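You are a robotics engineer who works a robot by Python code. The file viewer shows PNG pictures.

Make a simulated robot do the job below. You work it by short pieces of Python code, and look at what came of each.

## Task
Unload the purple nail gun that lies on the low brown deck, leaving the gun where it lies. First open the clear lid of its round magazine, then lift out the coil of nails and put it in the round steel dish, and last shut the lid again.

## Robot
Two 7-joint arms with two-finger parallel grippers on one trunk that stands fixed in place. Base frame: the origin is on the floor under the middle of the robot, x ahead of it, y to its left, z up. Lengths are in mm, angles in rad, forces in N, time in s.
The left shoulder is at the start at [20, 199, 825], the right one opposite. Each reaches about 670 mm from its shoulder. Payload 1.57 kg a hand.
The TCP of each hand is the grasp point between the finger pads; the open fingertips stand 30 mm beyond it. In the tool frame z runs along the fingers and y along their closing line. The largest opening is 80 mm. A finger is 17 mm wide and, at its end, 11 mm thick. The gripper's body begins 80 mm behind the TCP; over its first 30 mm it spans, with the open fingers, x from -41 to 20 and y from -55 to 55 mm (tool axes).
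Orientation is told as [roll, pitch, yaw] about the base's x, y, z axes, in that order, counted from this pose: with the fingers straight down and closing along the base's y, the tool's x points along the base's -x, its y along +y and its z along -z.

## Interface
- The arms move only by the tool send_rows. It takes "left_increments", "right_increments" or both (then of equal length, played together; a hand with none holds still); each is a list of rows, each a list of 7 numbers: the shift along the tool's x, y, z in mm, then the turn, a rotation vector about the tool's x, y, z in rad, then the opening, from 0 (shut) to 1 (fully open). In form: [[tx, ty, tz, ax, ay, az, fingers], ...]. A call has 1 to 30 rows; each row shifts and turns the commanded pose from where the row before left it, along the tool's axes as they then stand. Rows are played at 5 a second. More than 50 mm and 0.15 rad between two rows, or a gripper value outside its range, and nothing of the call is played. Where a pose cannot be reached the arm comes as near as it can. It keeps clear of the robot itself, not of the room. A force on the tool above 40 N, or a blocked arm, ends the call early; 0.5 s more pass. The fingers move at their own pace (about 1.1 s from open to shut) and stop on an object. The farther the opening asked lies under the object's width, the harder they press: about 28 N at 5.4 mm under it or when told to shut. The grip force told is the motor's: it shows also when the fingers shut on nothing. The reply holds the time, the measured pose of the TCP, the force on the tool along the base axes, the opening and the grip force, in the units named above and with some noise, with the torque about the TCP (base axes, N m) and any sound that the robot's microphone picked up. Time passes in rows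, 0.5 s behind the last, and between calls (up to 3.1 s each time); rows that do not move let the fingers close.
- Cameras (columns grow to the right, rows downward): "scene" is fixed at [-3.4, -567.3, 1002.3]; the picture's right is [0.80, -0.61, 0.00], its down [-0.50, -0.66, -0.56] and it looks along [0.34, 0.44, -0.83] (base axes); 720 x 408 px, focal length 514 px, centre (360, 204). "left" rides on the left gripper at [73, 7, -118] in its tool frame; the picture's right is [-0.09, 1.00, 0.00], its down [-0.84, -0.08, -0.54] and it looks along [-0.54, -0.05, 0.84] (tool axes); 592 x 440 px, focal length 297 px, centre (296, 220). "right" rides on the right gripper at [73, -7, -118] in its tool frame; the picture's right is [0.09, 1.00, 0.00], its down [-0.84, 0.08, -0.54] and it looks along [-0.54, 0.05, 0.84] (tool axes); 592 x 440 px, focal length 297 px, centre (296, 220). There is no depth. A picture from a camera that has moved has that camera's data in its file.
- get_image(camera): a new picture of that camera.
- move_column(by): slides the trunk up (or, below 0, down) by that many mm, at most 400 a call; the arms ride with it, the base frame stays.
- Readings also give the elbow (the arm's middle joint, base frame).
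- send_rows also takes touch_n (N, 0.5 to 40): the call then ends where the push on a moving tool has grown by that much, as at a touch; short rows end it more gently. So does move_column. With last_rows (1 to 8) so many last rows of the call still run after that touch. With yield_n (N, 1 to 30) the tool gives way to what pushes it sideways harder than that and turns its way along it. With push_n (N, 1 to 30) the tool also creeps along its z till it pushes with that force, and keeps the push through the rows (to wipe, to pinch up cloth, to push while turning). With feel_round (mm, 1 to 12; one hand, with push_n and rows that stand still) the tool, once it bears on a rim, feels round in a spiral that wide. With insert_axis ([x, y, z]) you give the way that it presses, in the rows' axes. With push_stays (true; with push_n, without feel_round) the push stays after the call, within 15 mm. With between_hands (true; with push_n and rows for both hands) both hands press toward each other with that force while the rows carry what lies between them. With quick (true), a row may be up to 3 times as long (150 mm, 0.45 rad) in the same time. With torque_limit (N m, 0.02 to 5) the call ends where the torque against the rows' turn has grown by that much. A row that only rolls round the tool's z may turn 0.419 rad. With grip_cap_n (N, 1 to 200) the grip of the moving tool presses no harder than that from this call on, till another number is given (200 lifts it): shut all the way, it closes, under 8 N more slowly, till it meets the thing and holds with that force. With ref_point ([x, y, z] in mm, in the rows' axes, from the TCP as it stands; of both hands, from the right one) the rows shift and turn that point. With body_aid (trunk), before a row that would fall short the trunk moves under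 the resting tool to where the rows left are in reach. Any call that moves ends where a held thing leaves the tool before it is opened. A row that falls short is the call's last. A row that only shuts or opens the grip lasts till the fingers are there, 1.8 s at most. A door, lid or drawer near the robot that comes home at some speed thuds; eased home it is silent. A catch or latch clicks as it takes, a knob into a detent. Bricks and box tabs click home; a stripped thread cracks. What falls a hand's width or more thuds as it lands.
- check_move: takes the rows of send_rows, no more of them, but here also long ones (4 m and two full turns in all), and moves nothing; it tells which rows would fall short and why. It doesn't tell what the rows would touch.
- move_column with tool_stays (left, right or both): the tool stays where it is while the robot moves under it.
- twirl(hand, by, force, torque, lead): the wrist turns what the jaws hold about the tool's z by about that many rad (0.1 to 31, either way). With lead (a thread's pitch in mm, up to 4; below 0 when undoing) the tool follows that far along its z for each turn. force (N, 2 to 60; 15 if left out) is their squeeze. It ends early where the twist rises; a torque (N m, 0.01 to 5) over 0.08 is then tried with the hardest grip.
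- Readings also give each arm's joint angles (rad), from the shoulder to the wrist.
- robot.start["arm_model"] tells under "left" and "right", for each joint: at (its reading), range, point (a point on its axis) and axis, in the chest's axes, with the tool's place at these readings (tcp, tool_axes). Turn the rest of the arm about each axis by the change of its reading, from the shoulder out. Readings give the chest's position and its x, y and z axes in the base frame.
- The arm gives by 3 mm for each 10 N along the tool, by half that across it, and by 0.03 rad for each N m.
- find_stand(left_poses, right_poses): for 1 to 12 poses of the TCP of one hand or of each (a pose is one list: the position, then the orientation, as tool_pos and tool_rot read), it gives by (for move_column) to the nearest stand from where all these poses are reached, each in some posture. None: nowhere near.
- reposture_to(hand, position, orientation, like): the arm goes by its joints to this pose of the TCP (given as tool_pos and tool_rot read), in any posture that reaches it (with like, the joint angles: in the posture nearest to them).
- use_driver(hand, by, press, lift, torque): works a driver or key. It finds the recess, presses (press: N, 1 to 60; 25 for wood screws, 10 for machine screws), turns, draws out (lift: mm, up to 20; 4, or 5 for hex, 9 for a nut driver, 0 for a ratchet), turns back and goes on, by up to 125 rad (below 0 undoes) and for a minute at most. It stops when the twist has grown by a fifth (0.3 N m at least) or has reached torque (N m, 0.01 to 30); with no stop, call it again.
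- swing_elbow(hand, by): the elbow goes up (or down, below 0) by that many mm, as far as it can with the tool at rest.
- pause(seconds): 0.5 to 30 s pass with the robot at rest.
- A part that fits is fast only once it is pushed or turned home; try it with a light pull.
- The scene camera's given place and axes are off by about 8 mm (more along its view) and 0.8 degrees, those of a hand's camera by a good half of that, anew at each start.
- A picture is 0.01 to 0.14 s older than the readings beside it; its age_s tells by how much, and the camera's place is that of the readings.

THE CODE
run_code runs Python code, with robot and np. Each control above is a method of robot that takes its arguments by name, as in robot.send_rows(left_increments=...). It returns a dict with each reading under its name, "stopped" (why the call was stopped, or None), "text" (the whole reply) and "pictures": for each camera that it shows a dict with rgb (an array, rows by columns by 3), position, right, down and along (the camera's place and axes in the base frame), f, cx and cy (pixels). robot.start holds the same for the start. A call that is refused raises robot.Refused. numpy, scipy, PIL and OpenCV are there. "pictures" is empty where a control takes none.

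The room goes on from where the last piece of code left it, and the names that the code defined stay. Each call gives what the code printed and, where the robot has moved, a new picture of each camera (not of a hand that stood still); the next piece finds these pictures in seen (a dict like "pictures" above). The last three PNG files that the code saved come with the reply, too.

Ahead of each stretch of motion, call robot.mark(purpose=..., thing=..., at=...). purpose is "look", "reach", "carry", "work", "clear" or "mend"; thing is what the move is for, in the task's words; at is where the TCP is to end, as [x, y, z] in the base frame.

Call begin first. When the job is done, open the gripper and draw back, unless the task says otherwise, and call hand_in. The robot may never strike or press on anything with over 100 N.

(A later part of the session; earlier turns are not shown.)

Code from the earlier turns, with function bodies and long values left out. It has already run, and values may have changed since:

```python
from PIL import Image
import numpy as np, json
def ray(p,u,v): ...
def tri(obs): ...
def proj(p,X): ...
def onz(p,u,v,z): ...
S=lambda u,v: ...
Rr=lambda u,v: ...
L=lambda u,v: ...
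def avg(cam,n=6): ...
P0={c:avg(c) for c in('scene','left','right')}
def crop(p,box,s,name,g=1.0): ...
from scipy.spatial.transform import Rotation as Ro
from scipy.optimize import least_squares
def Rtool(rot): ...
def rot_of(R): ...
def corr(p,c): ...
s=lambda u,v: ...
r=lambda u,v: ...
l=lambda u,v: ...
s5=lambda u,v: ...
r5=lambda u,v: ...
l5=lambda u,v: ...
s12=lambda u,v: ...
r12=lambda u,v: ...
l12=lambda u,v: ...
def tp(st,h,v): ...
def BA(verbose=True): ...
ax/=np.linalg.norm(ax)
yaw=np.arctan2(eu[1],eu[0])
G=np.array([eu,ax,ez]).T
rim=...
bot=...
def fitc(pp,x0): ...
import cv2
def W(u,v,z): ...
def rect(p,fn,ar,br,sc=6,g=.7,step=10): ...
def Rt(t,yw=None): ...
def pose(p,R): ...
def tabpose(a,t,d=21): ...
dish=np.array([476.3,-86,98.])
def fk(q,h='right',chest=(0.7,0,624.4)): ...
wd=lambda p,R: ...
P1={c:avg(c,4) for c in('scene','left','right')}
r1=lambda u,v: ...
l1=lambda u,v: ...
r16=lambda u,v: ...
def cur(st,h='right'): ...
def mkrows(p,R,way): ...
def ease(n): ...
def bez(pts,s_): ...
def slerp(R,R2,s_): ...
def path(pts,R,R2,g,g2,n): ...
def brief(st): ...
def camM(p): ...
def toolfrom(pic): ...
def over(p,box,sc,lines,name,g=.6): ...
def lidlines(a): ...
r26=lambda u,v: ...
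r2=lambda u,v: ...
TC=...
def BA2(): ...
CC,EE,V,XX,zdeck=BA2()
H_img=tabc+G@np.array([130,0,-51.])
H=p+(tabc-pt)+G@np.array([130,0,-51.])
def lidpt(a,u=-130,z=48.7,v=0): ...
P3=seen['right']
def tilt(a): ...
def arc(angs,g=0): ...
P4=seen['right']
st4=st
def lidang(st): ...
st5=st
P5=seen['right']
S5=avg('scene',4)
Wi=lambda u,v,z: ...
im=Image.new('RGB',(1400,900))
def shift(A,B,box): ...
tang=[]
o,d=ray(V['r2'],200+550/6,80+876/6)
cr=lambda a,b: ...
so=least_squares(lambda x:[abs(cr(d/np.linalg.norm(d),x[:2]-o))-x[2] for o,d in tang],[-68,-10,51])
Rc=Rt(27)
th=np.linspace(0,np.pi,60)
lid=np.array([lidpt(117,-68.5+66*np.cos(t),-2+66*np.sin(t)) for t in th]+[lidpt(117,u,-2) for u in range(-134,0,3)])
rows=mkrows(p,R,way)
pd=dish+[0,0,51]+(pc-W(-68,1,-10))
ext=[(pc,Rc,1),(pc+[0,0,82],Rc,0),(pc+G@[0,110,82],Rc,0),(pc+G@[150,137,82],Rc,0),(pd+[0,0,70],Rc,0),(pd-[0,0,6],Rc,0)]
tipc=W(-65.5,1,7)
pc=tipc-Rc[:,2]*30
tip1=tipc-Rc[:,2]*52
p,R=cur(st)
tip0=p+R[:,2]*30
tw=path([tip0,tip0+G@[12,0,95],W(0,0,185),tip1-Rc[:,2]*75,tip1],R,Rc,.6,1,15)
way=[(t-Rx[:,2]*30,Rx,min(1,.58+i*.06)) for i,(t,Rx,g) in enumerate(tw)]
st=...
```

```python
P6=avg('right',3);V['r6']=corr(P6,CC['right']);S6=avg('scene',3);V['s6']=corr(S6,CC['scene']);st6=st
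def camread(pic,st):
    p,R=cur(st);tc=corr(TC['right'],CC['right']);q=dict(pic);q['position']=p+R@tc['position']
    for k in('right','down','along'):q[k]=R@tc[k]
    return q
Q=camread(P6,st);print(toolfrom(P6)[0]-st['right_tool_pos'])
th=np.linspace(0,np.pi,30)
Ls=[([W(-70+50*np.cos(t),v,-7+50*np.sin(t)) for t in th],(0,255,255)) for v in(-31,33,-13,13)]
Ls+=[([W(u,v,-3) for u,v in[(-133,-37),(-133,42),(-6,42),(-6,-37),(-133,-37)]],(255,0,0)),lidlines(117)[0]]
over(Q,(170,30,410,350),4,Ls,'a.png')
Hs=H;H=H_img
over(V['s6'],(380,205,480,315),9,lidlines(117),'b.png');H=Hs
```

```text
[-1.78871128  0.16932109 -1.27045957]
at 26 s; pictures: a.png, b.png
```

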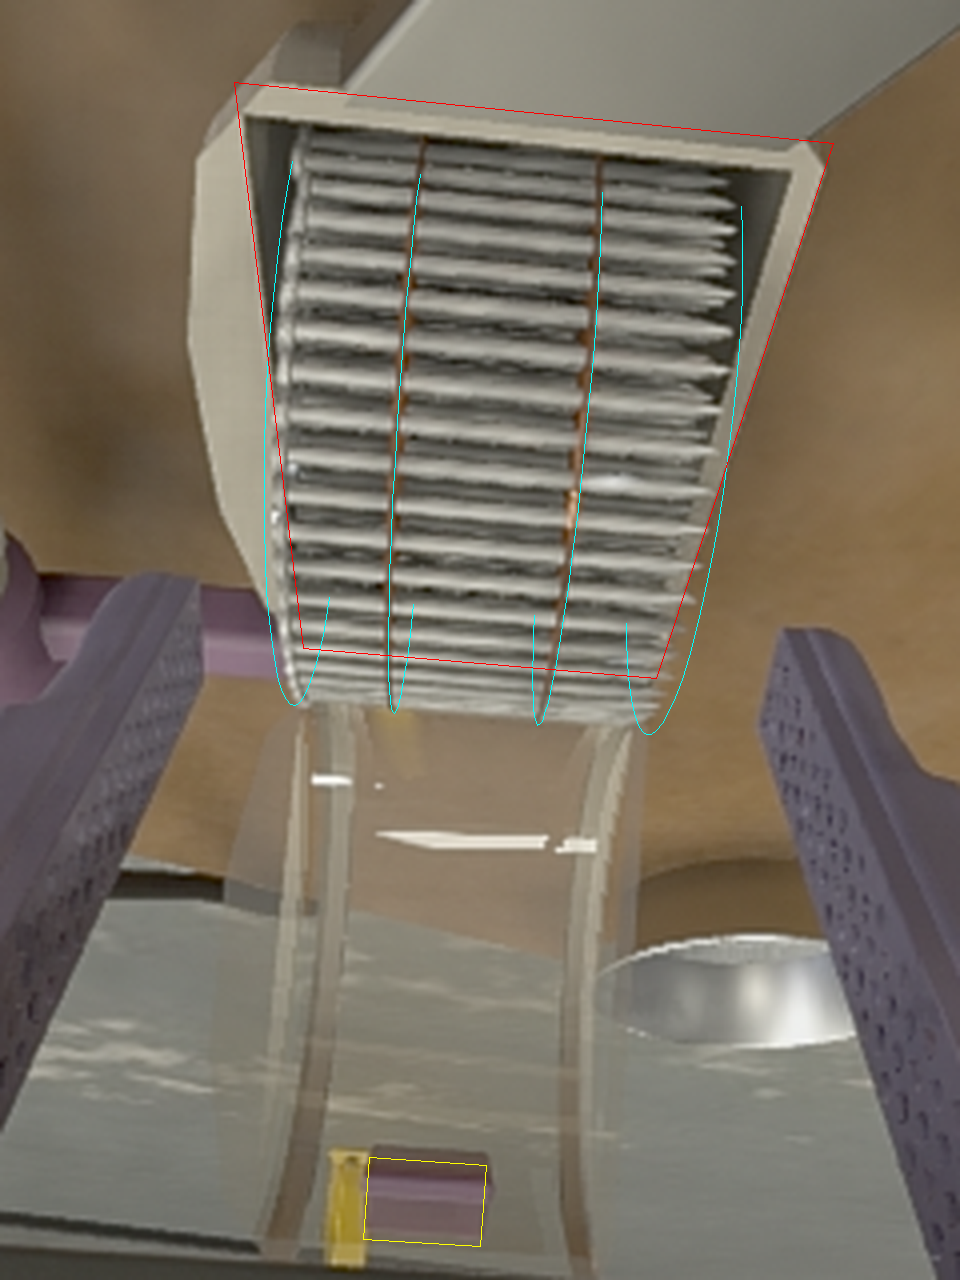

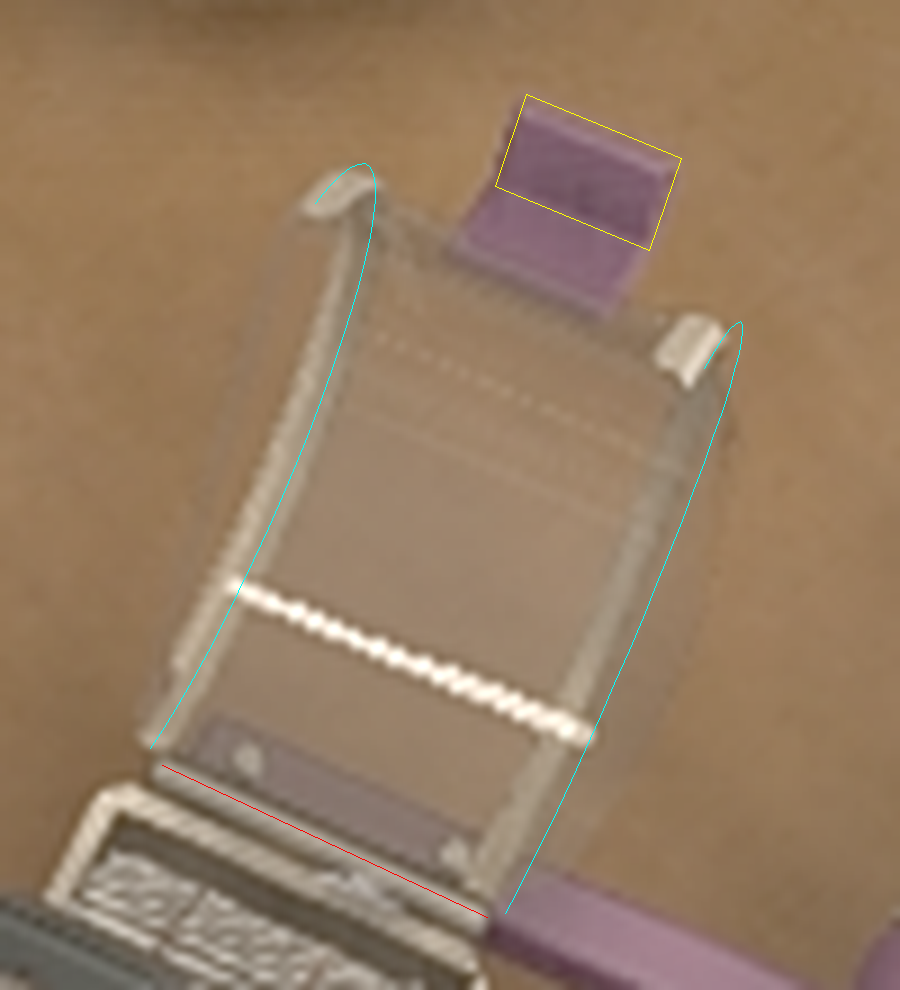

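```python
tipc=W(-65.5,.5,6);pc=tipc-Rc[:,2]*30
p,R=cur(st)
robot.mark(purpose='reach',thing='coil of nails',at=pc.tolist())
way=path([p,pc],R,Rc,1,1,6)+[(pc,Rc,0)]
st=robot.send_rows(right_increments=mkrows(p,R,way));brief(st);print(pc);cmd=(pc,Rc)
```

```text
{'stopped': None, 'time_s': 28.6, 'right_tool_pos': [210.6, -354.5, 198.6], 'right_tool_rot': [0.006, -0.475, 0.421], 'right_contact_force': [0.1, 0.6, -0.5], 'right_ft_torque': [-0.02, 0.0, -0.03], 'right_opening': 63.8, 'right_grip_force': 28.0, 'right_joint angles': [-0.588, 0.48, 0.442, 1.768, 0.995, -1.044, -0.843], 'right_elbow': [-74.7, -319.9, 446.0], "right joints allow a turn about the tool's z of": [5.934, -5.236], 'chest position': [0.6, -0.8, 631.8]}
[ 212.96279616 -353.83128489  198.63728878]
at 29 s; pictures: scene, right
```

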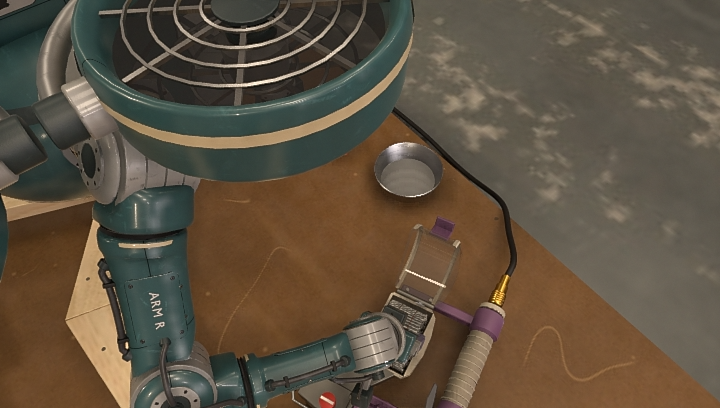

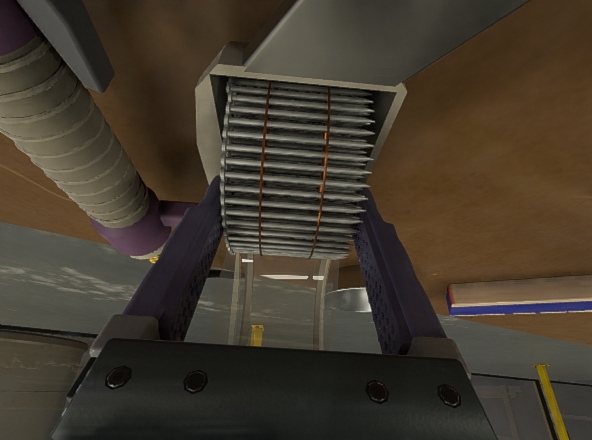

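```python
P7=seen['right'];st7=st
off=np.array(st['right_tool_pos'])-W(-70,.5,-7.5);print(off)
pd=dish+[0,0,51]+off
robot.mark(purpose='carry',thing='coil of nails',at=pd.tolist())
pl=pc+G@[1,1,80]
st=robot.send_rows(right_increments=mkrows(pc,Rc,path([pc,pl],Rc,Rc,0,0,8)));brief(st);cmd=(pl,Rc);print(pl)
```

```text
[-10.67368205  -4.42349569  40.19290694]
{'stopped': None, 'time_s': 31.4, 'right_tool_pos': [211.9, -354.5, 278.7], 'right_tool_rot': [0.006, -0.473, 0.421], 'right_contact_force': [0.0, 0.4, -6.9], 'right_ft_torque': [-0.03, 0.05, 0.0], 'right_opening': 63.8, 'right_grip_force': 27.9, 'right_joint angles': [-0.695, 0.546, 0.635, 2.086, 1.061, -1.269, -0.642], 'right_elbow': [-89.3, -338.5, 468.4], "right joints allow a turn about the tool's z of": [4.363, -2.618], 'chest position': [0.4, 1.0, 631.7]}
[ 213.46238472 -352.5082538   278.63728878]
at 31 s; pictures: scene, right
```

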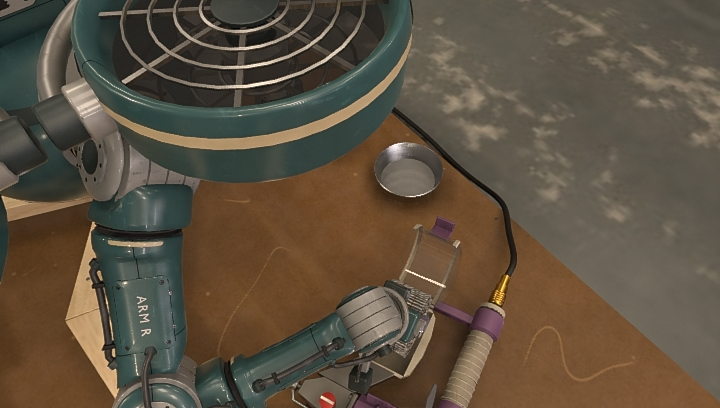

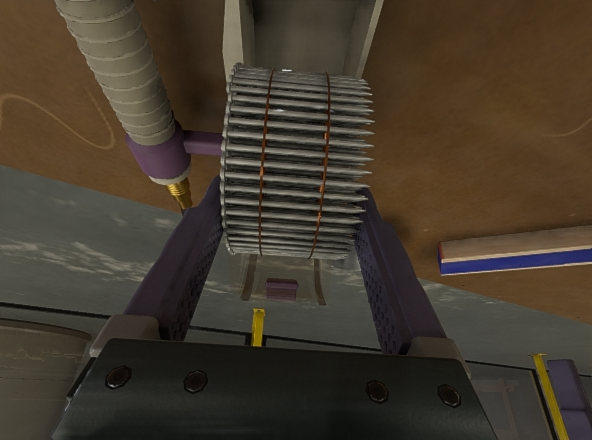

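```python
P8=seen['right']
rim2=rim+[l1(u,v) for u,v in[(820,711),(740,727),(685,770),(668,820),(700,880),(760,914),(820,923),(890,908),(940,870),(958,820),(940,770),(890,728)]]
bot2=bot+[l1(u,v) for u,v in[(711,770),(735,825),(820,856),(900,830),(928,775)]]
a=fitc(rim2,[450,-80,140,70]);b=fitc(bot2,[450,-80,100,60]);print(a[0],np.abs(a[1]).max(),b[0],np.abs(b[1]).max())
dish=np.array([*(a[0][:2]+b[0][:2])/2+[.7,-1],97.5])
p,R=cur(st);c0=p-off;cd=dish+[0,0,50]
c1=cd+[0,0,14]
cw=path([c0,c0+G@[0,110,5],c0+G@[90,160,5],c1+G@[-30,0,80],c1+[0,0,75],c1],R,Rt(27),0,0,24)
lid3=np.array([lidpt(115,-68.5+66*np.cos(t),-2+66*np.sin(t),42) for t in np.linspace(0,np.pi,60)]+[lidpt(115,u,-2,42) for u in range(-134,0,3)])
for c,_,_ in cw:
    d=(lid3-c)@G;cl=np.hypot(np.maximum(np.hypot(d[:,0],d[:,2])-50,0),np.maximum(-d[:,1]-50,0)).min()
    t=np.linspace(0,6.28,90);d=(np.c_[dish[0]+72*np.cos(t),dish[1]+72*np.sin(t),136+0*t]-c)@G
    cl2=np.hypot(np.maximum(np.hypot(d[:,0],d[:,2])-50,0),np.maximum(abs(d[:,1])-32,0)).min()
    print((G.T@(c-H)).round(),cl.round(),cl2.round())
way=[(c+off,Rx,0) for c,Rx,g in cw];rows=mkrows(p,R,way);print(max(np.linalg.norm(r_[:3]) for r_ in rows))
print(robot.check_move(right_increments=rows+mkrows(*way[-1][:2],[(cd+off-[0,0,8],Rt(27),0)]))['text'])
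```

```text
[475.32989712 -84.85186277 134.89738684  71.91463021] 1.8 [475.18042002 -85.13658129  97.56373181  58.36438749] 1.1
[-69.   9.  73.] 41.0 251.0
[-67.  20.  73.] 40.0 247.0
[-65.  34.  74.] 38.0 241.0
[-59.  50.  75.] 33.0 233.0
[-50.  65.  75.] 26.0 223.0
[-38.  81.  76.] 14.0 210.0
[-20.  95.  76.] 3.0 194.0
[  2. 107.  76.] 15.0 174.0
[ 27. 118.  76.] 26.0 151.0
[ 57. 126.  76.] 34.0 127.0
[ 88. 131.  75.] 39.0 102.0
[120. 135.  73.] 43.0 80.0
[151. 138.  71.] 46.0 62.0
[179. 138.  68.] 59.0 50.0
[204. 139.  64.] 77.0 44.0
[225. 138.  59.] 94.0 40.0
[241. 138.  52.] 108.0 38.0
[253. 137.  45.] 120.0 36.0
[261. 137.  36.] 128.0 33.0
[266. 136.  27.] 133.0 30.0
[269. 136.  18.] 137.0 26.0
[270. 136.   9.] 140.0 22.0
[271. 136.   1.] 142.0 19.0
[271. 136.  -4.] 144.0 17.0
32.08638093951253
every row is in reach
at 31 s; pictures: scene
```

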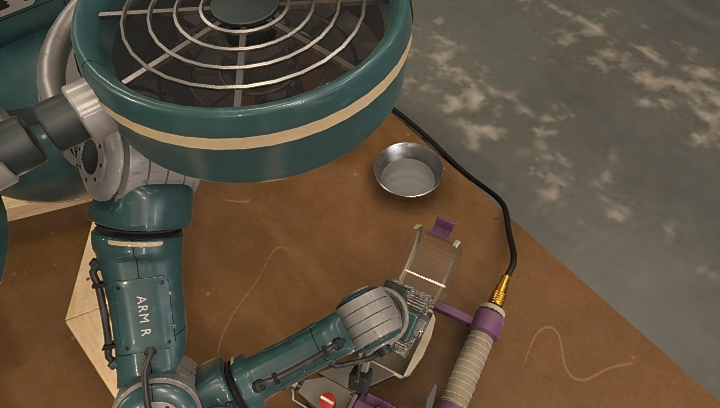

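```python
Rd=Rt(27,yaw+.1);offt=R.T@off
cw=path([c0,c0+G@[-5,125,4],c0+G@[-10,150,0],c0+G@[150,110,-5],c1+G@[-10,-3,70],c1+[0,0,60],c1],R,Rd,0,0,24)
m1=m2=1e9
for c,_,_ in cw:
    d=(lid3-c)@G;cl=np.hypot(np.maximum(np.hypot(d[:,0],d[:,2])-50,0),np.maximum(-d[:,1]-50,0)).min()
    t=np.linspace(0,6.28,90);d=(np.c_[dish[0]+72*np.cos(t),dish[1]+72*np.sin(t),136+0*t]-c)@G
    cl2=np.hypot(np.maximum(np.hypot(d[:,0],d[:,2])-50,0),np.maximum(abs(d[:,1])-32,0)).min()
    print((G.T@(c-H)).round(),cl.round(),cl2.round(),end='; ');m1=min(m1,cl);m2=min(m2,cl2)
way=[(c+Rx@offt,Rx,0) for c,Rx,g in cw];rows=mkrows(p,R,way);print(max(np.linalg.norm(r_[:3]) for r_ in rows))
c=robot.check_move(right_increments=rows+mkrows(*way[-1][:2],[(cd+Rd@offt-[0,0,8],Rd,0)]))['text'];print(c,m1,m2)
if 'every row' in c and m1>18 and m2>12:
    robot.mark(purpose='carry',thing='coil of nails',at=(cd+Rd@offt).tolist())
    st=robot.send_rows(right_increments=rows);print(st['text']);cmd=way[-1][:2];print(cmd[0])
```

```text
[-69.  12.  73.] 42.0 251.0; [-70.  27.  73.] 42.0 247.0; [-70.  44.  74.] 43.0 244.0; [-69.  62.  74.] 42.0 240.0; [-66.  78.  74.] 39.0 235.0; [-59.  93.  74.] 32.0 228.0; [-47. 105.  73.] 25.0 217.0; [-30. 114.  73.] 22.0 201.0; [ -7. 120.  72.] 28.0 180.0; [ 21. 124.  70.] 32.0 154.0; [ 54. 126.  69.] 34.0 125.0; [ 90. 127.  67.] 35.0 96.0; [126. 128.  65.] 36.0 70.0; [160. 129.  62.] 41.0 50.0; [191. 130.  58.] 61.0 38.0; [216. 132.  53.] 84.0 34.0; [237. 133.  48.] 103.0 32.0; [251. 134.  41.] 117.0 32.0; [261. 135.  34.] 127.0 31.0; [266. 136.  25.] 134.0 28.0; [269. 136.  17.] 138.0 25.0; [270. 136.   8.] 140.0 22.0; [271. 136.   1.] 142.0 19.0; [271. 136.  -4.] 144.0 17.0; 36.0187888994155
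every row is in reach 22.47469804798995 17.02362760861905
time_s: 36.7
left_tool_pos: [238.2, -25.8, 346.7]
left_tool_rot: [-0.001, 0.001, -0.001]
left_contact_force: [-0.1, 0.2, 1.0]
left_ft_torque: [0.01, 0.0, 0.03]
left_opening: 80.2
left_grip_force: 0.1
left_joint angles: [0.836, 0.014, -1.187, 1.82, 0.871, -2.011, 1.492]
left_elbow: [204.4, 178.7, 478.8]
right_tool_pos: [465.0, -90.8, 201.4]
right_tool_rot: [0.002, -0.471, 0.521]
right_contact_force: [-1.3, 0.5, -6.8]
right_ft_torque: [-0.05, 0.02, -0.02]
right_opening: 63.8
right_grip_force: 28.2
right_joint angles: [0.588, -0.033, -0.265, 0.845, 0.284, -0.977, -0.363]
right_elbow: [172.6, -184.3, 445.4]
right joints allow a turn about the tool's z of: [2.094, -3.142]
trunk travel left (down, up): [-8.0, 1232.0]
chest position: [0.1, 0.7, 632.1]
chest axes: [[1.0, 0.0, -0.0004], [0.0, 1.0, 0.0001], [0.0004, -0.0001, 1.0]]
[465.7338078  -91.24597928 201.71078966]
at 37 s; pictures: scene, right
```

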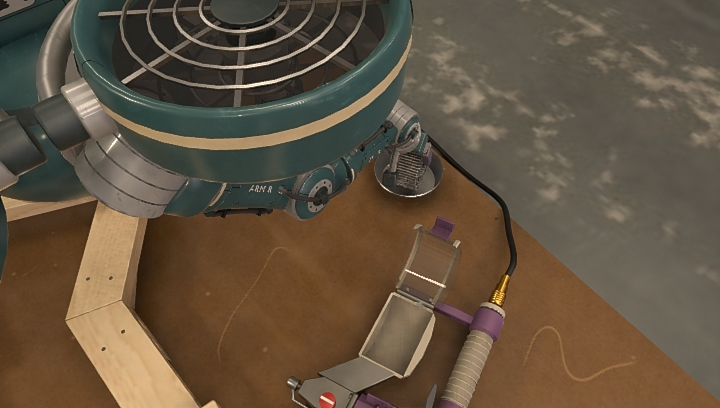

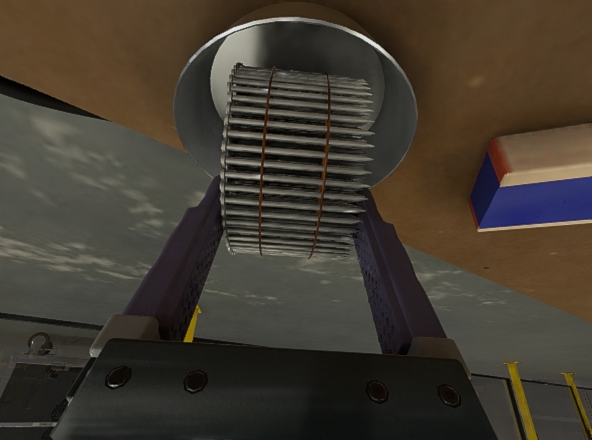

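```python
p,R=cur(st)
way=[(p-[0,0,d],R,0) for d in(4,8,11,13,15,17,19,21,23)]
st=robot.send_rows(right_increments=mkrows(p,R,way),touch_n=5);brief(st)
```

```text
{'stopped': "stopped in row 4 (right hand): the force on the tool changed by as much as was asked; the commanded pose now lies on the row's line, as far along as the tool got", 'time_s': 37.9, 'right_tool_pos': [464.7, -91.2, 196.6], 'right_tool_rot': [0.001, -0.471, 0.521], 'right_contact_force': [0.9, -0.1, -5.8], 'right_ft_torque': [-0.03, 0.04, -0.03], 'right_opening': 63.8, 'right_grip_force': 27.9, 'right_joint angles': [0.599, -0.038, -0.265, 0.801, 0.288, -0.946, -0.37], 'right_elbow': [174.6, -184.2, 449.5], "right joints allow a turn about the tool's z of": [2.269, -2.967], 'chest position': [-0.1, 0.7, 632.0], 'stopped in row 4 (right hand)': "the force on the tool changed by as much as was asked; the commanded pose now lies on the row's line, as far along as the tool got"}
at 38 s; pictures: scene, right
```

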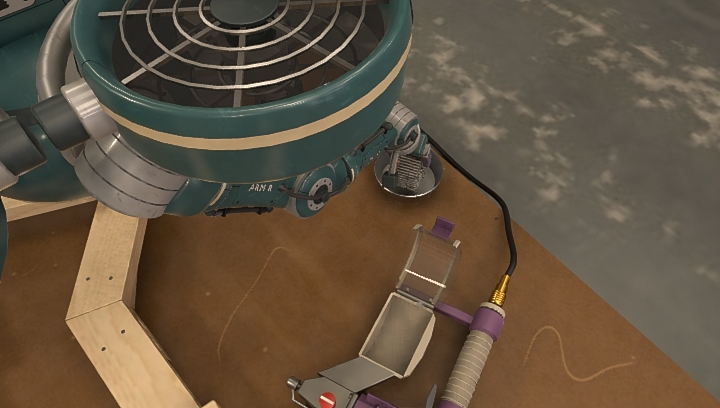

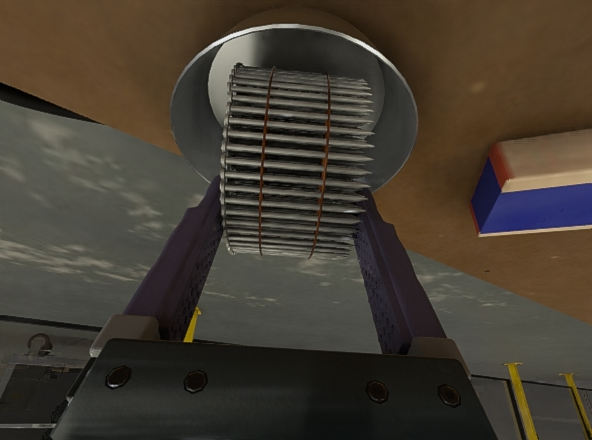

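```python
P9=avg('right',3);Q=camread(P9,st);p,R=cur(st);print(toolfrom(P9)[0]-p)
c=p+R@offt;t=np.linspace(0,2*np.pi,90)
Ls=[(np.c_[dish[0]+r_*np.cos(t),dish[1]+r_*np.sin(t),z+0*t],(255,0,0)) for r_,z in((72,135),(58.4,97.5))]
Ls+=[([c+R@[50*np.cos(a),v,50*np.sin(a)] for a in t],(0,255,255)) for v in(-32,32)]
over(Q,(160,0,430,270),4,Ls,'a.png')
S9=avg('scene',3);over(corr(S9,CC['scene']),(360,120,460,220),9,Ls,'b.png')
L9=avg('left',3);over(corr(L9,CC['left']),(190,190,350,330),7,Ls,'c.png')
```

```text
[-0.09895371  1.04124638 -1.9018139 ]
at 38 s; pictures: a.png, b.png, c.png
```

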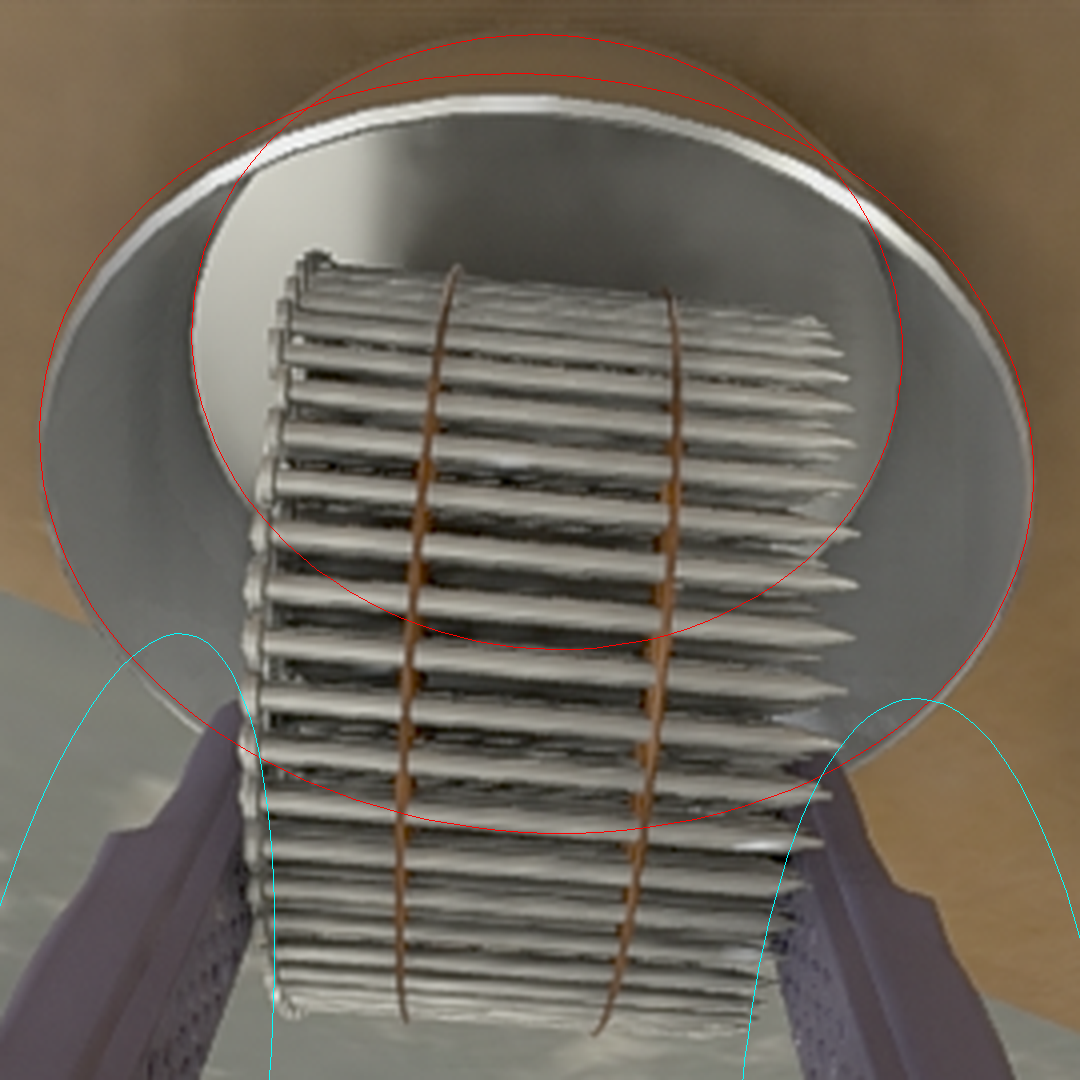

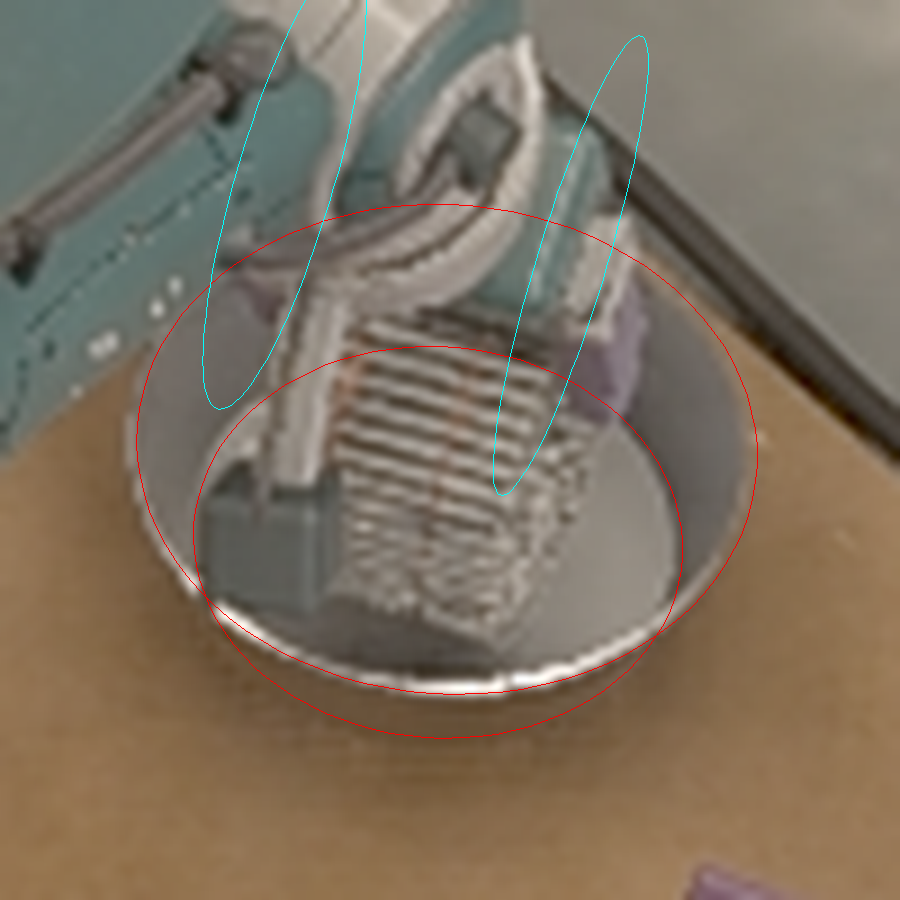

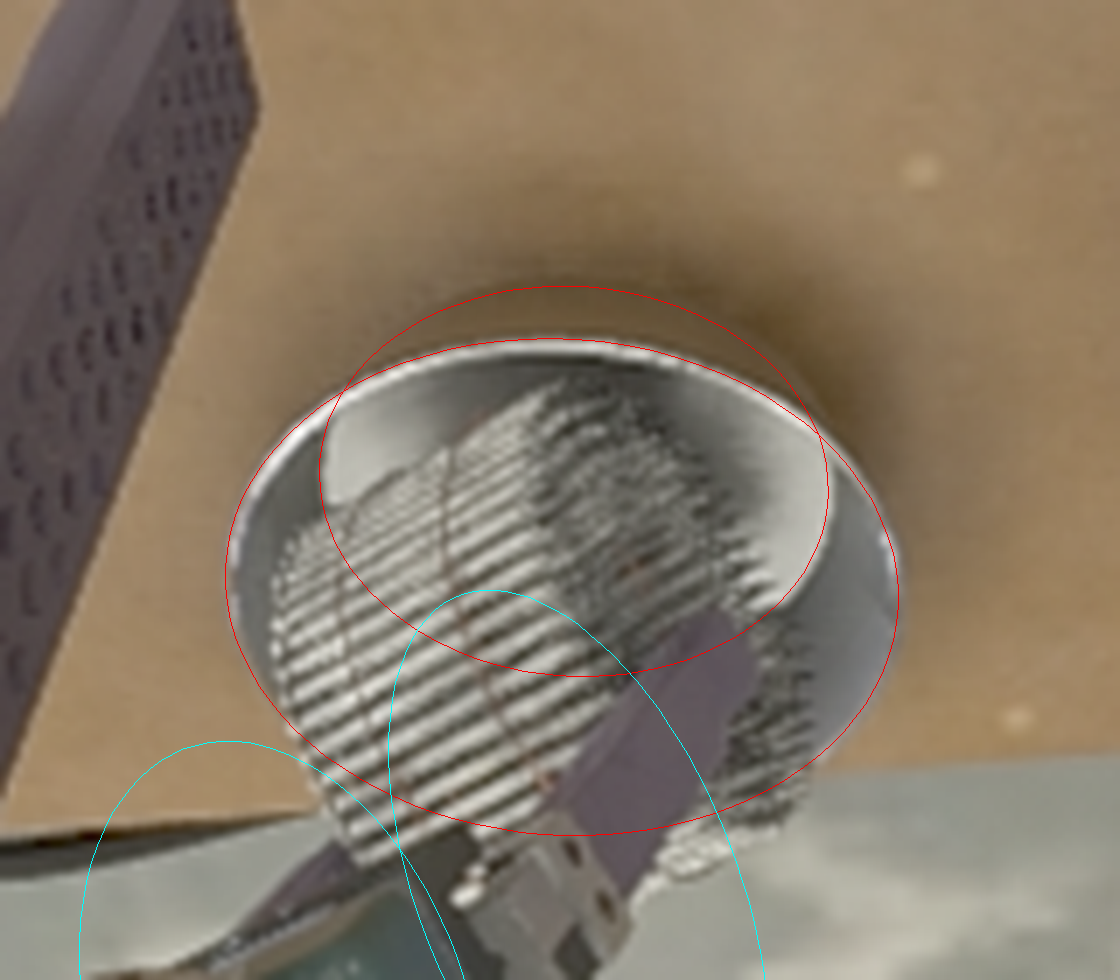

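```python
p,R=cur(st)
st=robot.send_rows(right_increments=mkrows(p,R,[(p-[0,0,1.5],R,0),(p-[0,0,2.5],R,0)]));brief(st)
```

```text
{'stopped': None, 'time_s': 38.6, 'right_tool_pos': [465.0, -91.1, 196.5], 'right_tool_rot': [0.005, -0.467, 0.521], 'right_contact_force': [-2.7, -0.1, 2.4], 'right_ft_torque': [-0.13, 0.17, 0.01], 'right_opening': 63.8, 'right_grip_force': 27.9, 'right_joint angles': [0.606, -0.042, -0.265, 0.787, 0.288, -0.942, -0.37], 'right_elbow': [180.0, -179.6, 447.0], "right joints allow a turn about the tool's z of": [2.443, -2.967], 'chest position': [0.2, -0.8, 633.3]}
at 39 s; pictures: scene
```

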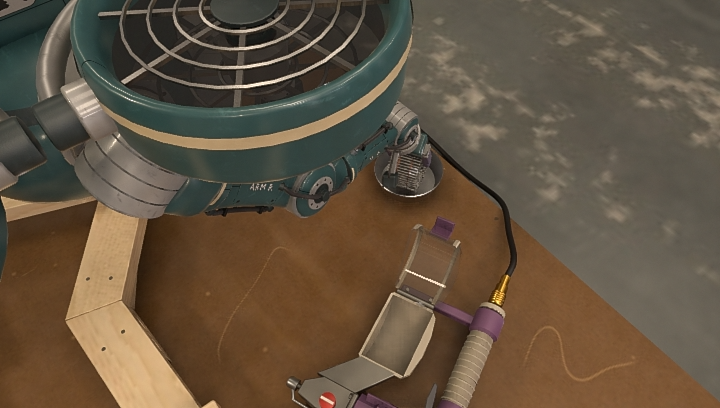

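```python
p,R=cur(st);tip0=p+R[:,2]*30
pg,Rg=tabpose(115,tilt(115),20.5);tipg=pg+Rg[:,2]*30
def plan(p,R):
    tip0=p+R[:,2]*30
    tw=path([tip0,tip0+G@[-30,0,100],tip0+G@[-60,-10,150],tipg+G@[25,0,95],tipg-Rg[:,2]*65,tipg],R,Rg,1,.6,19)
    return [(t-Rx[:,2]*30,Rx,float(np.interp(i,[0,5,13],[1,1,.62]))) for i,(t,Rx,g) in enumerate(tw)]
way=plan(p,R)
for a,b,g in way: print((G.T@(a+b[:,2]*30-H)).round(),round(g,2),end='; ')
rows=mkrows(p,R,way);print(max(np.linalg.norm(r_[:3]) for r_ in rows))
c=robot.check_move(right_increments=rows)['text'];print(c)
robot.mark(purpose='clear',thing='coil of nails',at=p.tolist())
st=robot.send_rows(right_increments=mkrows(p,R,[(p+[0,0,.7],R,1)]));brief(st)
```

```text
[269. 138.  14.] 1.0; [264. 137.  29.] 1.0; [258. 136.  47.] 1.0; [249. 133.  66.] 1.0; [239. 128.  85.] 1.0; [227. 119. 104.] 1.0; [212. 107. 120.] 0.95; [196.  92. 134.] 0.91; [180.  75. 144.] 0.86; [163.  57. 151.] 0.81; [148.  40. 153.] 0.76; [135.  26. 151.] 0.71; [124.  15. 145.] 0.67; [115.   7. 137.] 0.62; [109.   3. 126.] 0.62; [104.   1. 115.] 0.62; [101.   0. 104.] 0.62; [98.  0. 95.] 0.62; [97. -0. 88.] 0.62; 25.193618130504753
every row is in reach
{'stopped': None, 'time_s': 40.5, 'right_tool_pos': [467.1, -90.5, 195.0], 'right_tool_rot': [0.003, -0.469, 0.521], 'right_contact_force': [0.9, 0.1, 0.7], 'right_ft_torque': [0.02, 0.01, 0.02], 'right_opening': 79.8, 'right_grip_force': 0.1, 'right_joint angles': [0.607, -0.042, -0.265, 0.78, 0.29, -0.935, -0.374], 'right_elbow': [180.0, -179.6, 447.0], "right joints allow a turn about the tool's z of": [2.443, -2.967], 'chest position': [0.1, 0.7, 632.3]}
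at 41 s; pictures: scene, right
```

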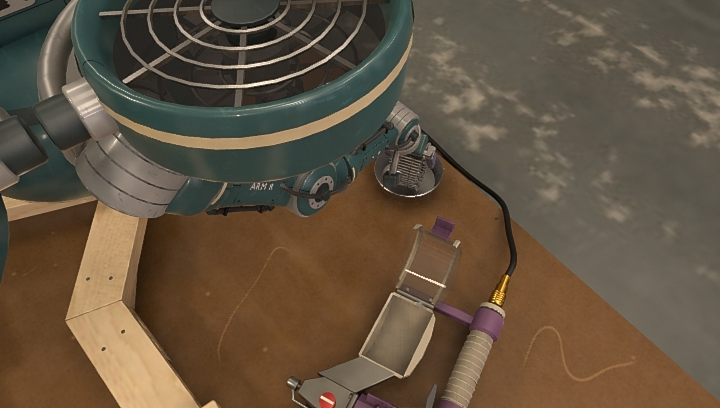

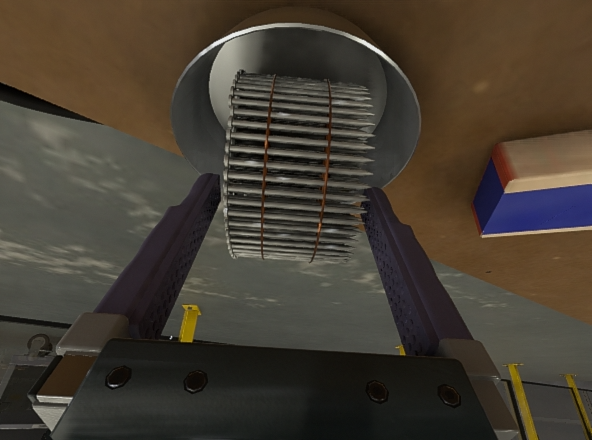

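```python
p,R=cur(st);way=plan(p,R)
robot.mark(purpose='reach',thing='tab of the clear lid',at=pg.tolist())
st=robot.send_rows(right_increments=mkrows(p,R,way));brief(st);print(pg)
P10=avg('right',2);Q=camread(P10,st);print(toolfrom(P10)[0]-st['right_tool_pos'])
over(Q,(170,0,430,260),4,lidlines(115),'a.png')
```

```text
{'stopped': None, 'time_s': 44.8, 'right_tool_pos': [379.2, -278.6, 283.6], 'right_tool_rot': [-0.007, 0.242, 0.426], 'right_contact_force': [-0.2, -0.9, -0.4], 'right_ft_torque': [-0.03, 0.05, 0.0], 'right_opening': 49.7, 'right_grip_force': 0.0, 'right_joint angles': [0.843, 0.401, -0.569, 0.948, 0.604, -1.845, -0.26], 'right_elbow': [204.7, -278.6, 495.5], "right joints allow a turn about the tool's z of": [3.665, -2.793], 'chest position': [0.1, 0.7, 632.2]}
[ 380.17735629 -278.83396995  283.01003531]
[-1.17876621 -0.56302044 -1.80026991]
at 45 s; pictures: scene, right, a.png
```

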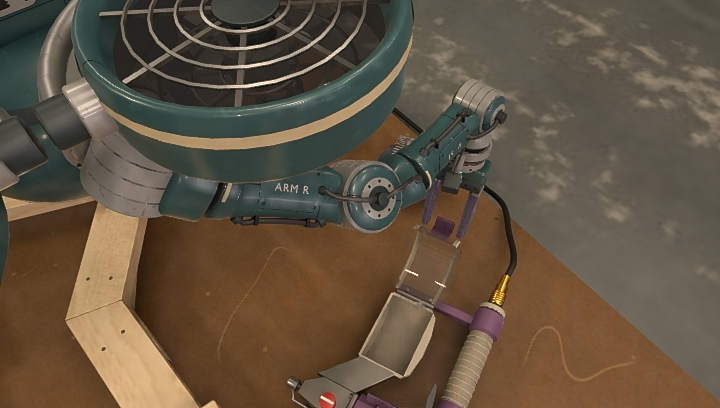

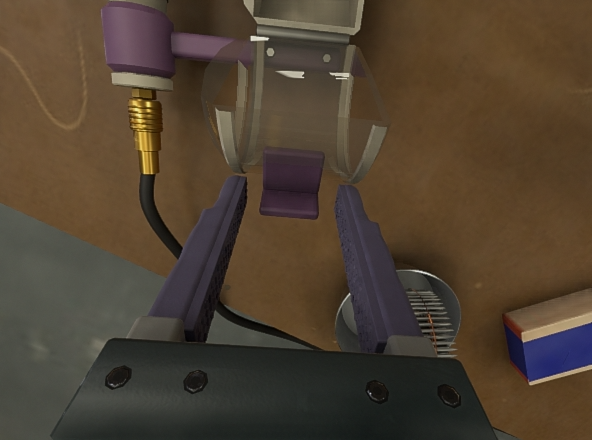

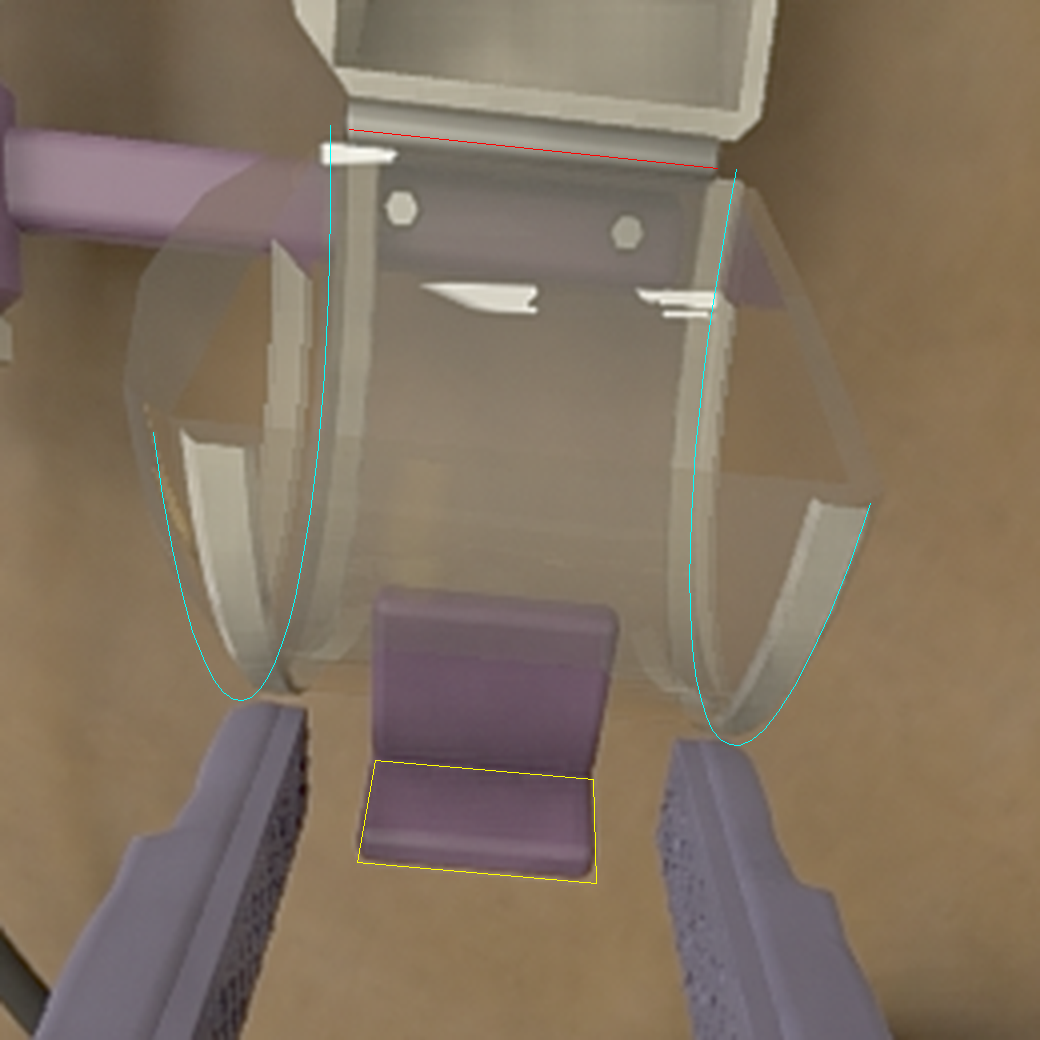

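```python
p,R=cur(st)
def arc2(angs,g=0): return [(tabpose(a,tilt(a),20)[0]-ax*.3,Rt(tilt(a)),g) for a in angs]
w0=arc2([114.7]);way=arc2(114.7+(9-114.7)*ease(21))
c=robot.check_move(right_increments=mkrows(p,R,w0+way+arc2([0,-2])))['text'];print(c)
if 'every row' in c:
    robot.mark(purpose='work',thing='clear lid of the magazine',at=tabpose(0,32,20)[0].tolist())
    st=robot.send_rows(right_increments=[[0,0,0,0,0,0,0]],grip_cap_n=8);brief(st)
    if 29<st['right_opening']<34:
        p,R=cur(st)
        st=robot.send_rows(right_increments=mkrows(p,R,way));brief(st);lidang(st);cmd=way[-1][:2];print(cmd[0])
```

```text
every row is in reach
{'stopped': None, 'time_s': 46.8, 'right_tool_pos': [378.7, -278.7, 282.8], 'right_tool_rot': [-0.007, 0.242, 0.424], 'right_contact_force': [1.5, -2.3, -0.4], 'right_mean force': [0.03, -0.27, 0.0], 'right_ft_torque': [0.01, -0.01, 0.0], 'right_opening': 32.2, 'right_grip_force': 7.7, 'right_joint angles': [0.843, 0.401, -0.569, 0.946, 0.604, -1.843, -0.26], 'right_elbow': [204.7, -278.6, 495.5], "right joints allow a turn about the tool's z of": [3.665, -2.793], 'chest position': [-0.6, 0.1, 631.9]}
{'stopped': None, 'time_s': 51.4, 'right_tool_pos': [165.1, -374.9, 254.9], 'right_tool_rot': [-0.001, -0.405, 0.431], 'right_contact_force': [-2.5, -0.3, 1.2], 'right_ft_torque': [-0.11, -0.15, -0.11], 'right_opening': 32.2, 'right_grip_force': 9.0, 'right_joint angles': [-0.915, 0.606, 0.639, 2.019, 1.133, -1.079, -0.717], 'right_elbow': [-117.9, -347.8, 502.2], "right joints allow a turn about the tool's z of": [4.712, -2.443], 'chest position': [-0.9, 0.4, 633.4]}
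r 142.3 v 1.0 ang 9.2 Ft -0.2 Fr 2.7
[ 167.98931701 -375.02773984  252.65222222]
at 51 s; pictures: scene, right
```

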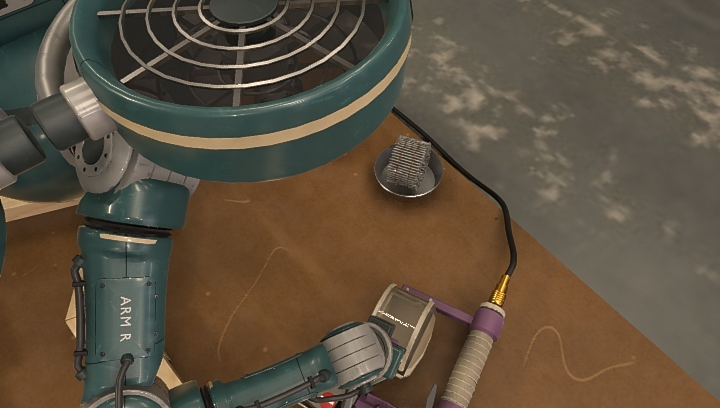

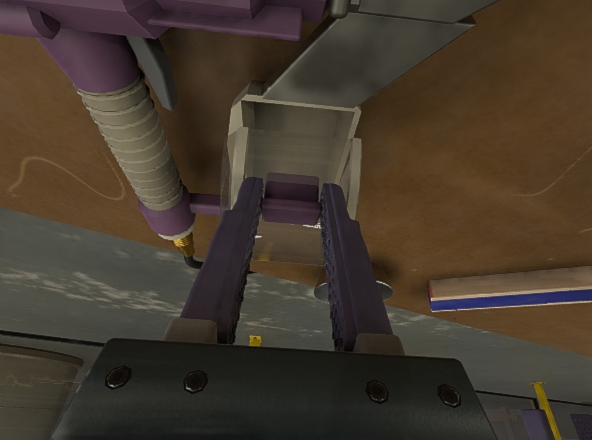

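```python
p,R=cur(st)
def about(p,R,da):
    M=Ro.from_rotvec(ax*np.radians(da)).as_matrix();return H+M@(p-H),M@R
way=[(*about(p-ax*.7,R,-d),0) for d in(1,3,5,7,8.5,10,11,12,13,13.7)]
print([w[0].round(1) for w in way[-4:]])
pc0=p+G@[1.2,0,-.6]
st=robot.send_rows(right_increments=mkrows(pc0,R,way),grip_cap_n=20,touch_n=14);print(st['text']);lidang(st)
```

```text
[array([ 152.1, -381.5,  228.2]), array([ 151.1, -382. ,  225.6]), array([ 150.2, -382.4,  223.1]), array([ 149.6, -382.7,  221.2])]
time_s: 54.1
left_tool_pos: [239.3, -26.5, 347.1]
left_tool_rot: [-0.001, 0.003, -0.001]
left_contact_force: [0.2, -0.2, 0.3]
left_ft_torque: [0.02, 0.01, 0.02]
left_opening: 80.2
left_grip_force: 0.1
left_joint angles: [0.834, 0.016, -1.187, 1.819, 0.869, -2.009, 1.492]
left_elbow: [204.4, 178.7, 478.8]
right_tool_pos: [149.3, -380.8, 227.6]
right_tool_rot: [0.003, -0.648, 0.42]
right_contact_force: [-2.9, 1.8, -0.2]
right_ft_torque: [0.03, -0.1, 0.01]
right_opening: 31.8
right_grip_force: 17.1
right_joint angles: [-0.892, 0.452, 0.661, 1.749, 1.489, -0.923, -1.267]
right_elbow: [-127.9, -316.1, 485.3]
right joints allow a turn about the tool's z of: [5.061, -1.745]
trunk travel left (down, up): [-8.0, 1232.0]
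chest position: [-1.0, 0.6, 633.2]
chest axes: [[1.0, 0.0, -0.0009], [0.0, 1.0, 0.0004], [0.0009, -0.0004, 1.0]]
heard: click
stopped in row 10 (right hand): the force on the tool changed by as much as was asked; the commanded pose now lies on the row's line, as far along as the tool got
r 143.6 v 2.1 ang -2.0 Ft -0.8 Fr 1.7
at 54 s; pictures: scene, right
```

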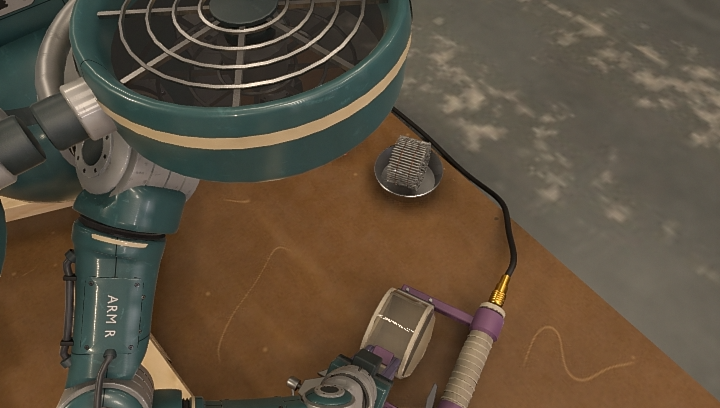

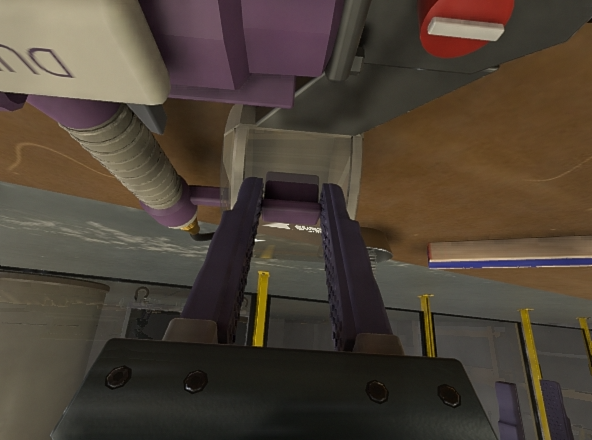

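```python
p,R=cur(st)
pe=np.array([150,-335,385.]);Re=Rt(12)
way=[(p,R,.62)]+[(a,b,min(1,.7+.1*i)) for i,(a,b,g) in enumerate(path([p,p-R[:,2]*60,pe],R,Re,1,1,10))]
rows=mkrows(p,R,way);c=robot.check_move(right_increments=rows)['text'];print(c)
if 'every row' in c:
    robot.mark(purpose='clear',thing='clear lid of the magazine',at=pe.tolist())
    st=robot.send_rows(right_increments=rows,grip_cap_n=200);brief(st)
SE=avg('scene',4);RE=avg('right',3)
im=Image.new('RGB',(1500,900));im.paste(crop(P0['scene'],(340,270,465,408),6,'c.png',.7),(0,0));im.paste(crop(SE,(340,270,465,408),6,'c.png',.7),(750,0));im.save('c.png')
print(shift(P0['scene'],SE,(440,280,520,400)),shift(P0['scene'],SE,(366,340,398,372)))
Hs=H;H=H_img;over(corr(RE,CC['right']),(100,20,400,300),4,lidlines(0),'a.png');H=Hs
over(corr(avg('left',2),CC['left']),(190,190,350,330),6,Ls[:2],'b.png')
```

```text
right hand would fall short: row 11 (row 11: joint 4 at its end (1 is at the shoulder); short by 7.0 mm and 0.017 rad; the last pose is in reach with the trunk moved by 50.0 mm; with body_aid the robot looks for a place from which the rows are in reach)
((-0.18245046338922322, -0.2220857938848937), 0.9165810650587082) ((0.9319904382371966, -2.4683996538380093), 0.373503512237221)
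at 54 s; pictures: scene, c.png, a.png, b.png
```

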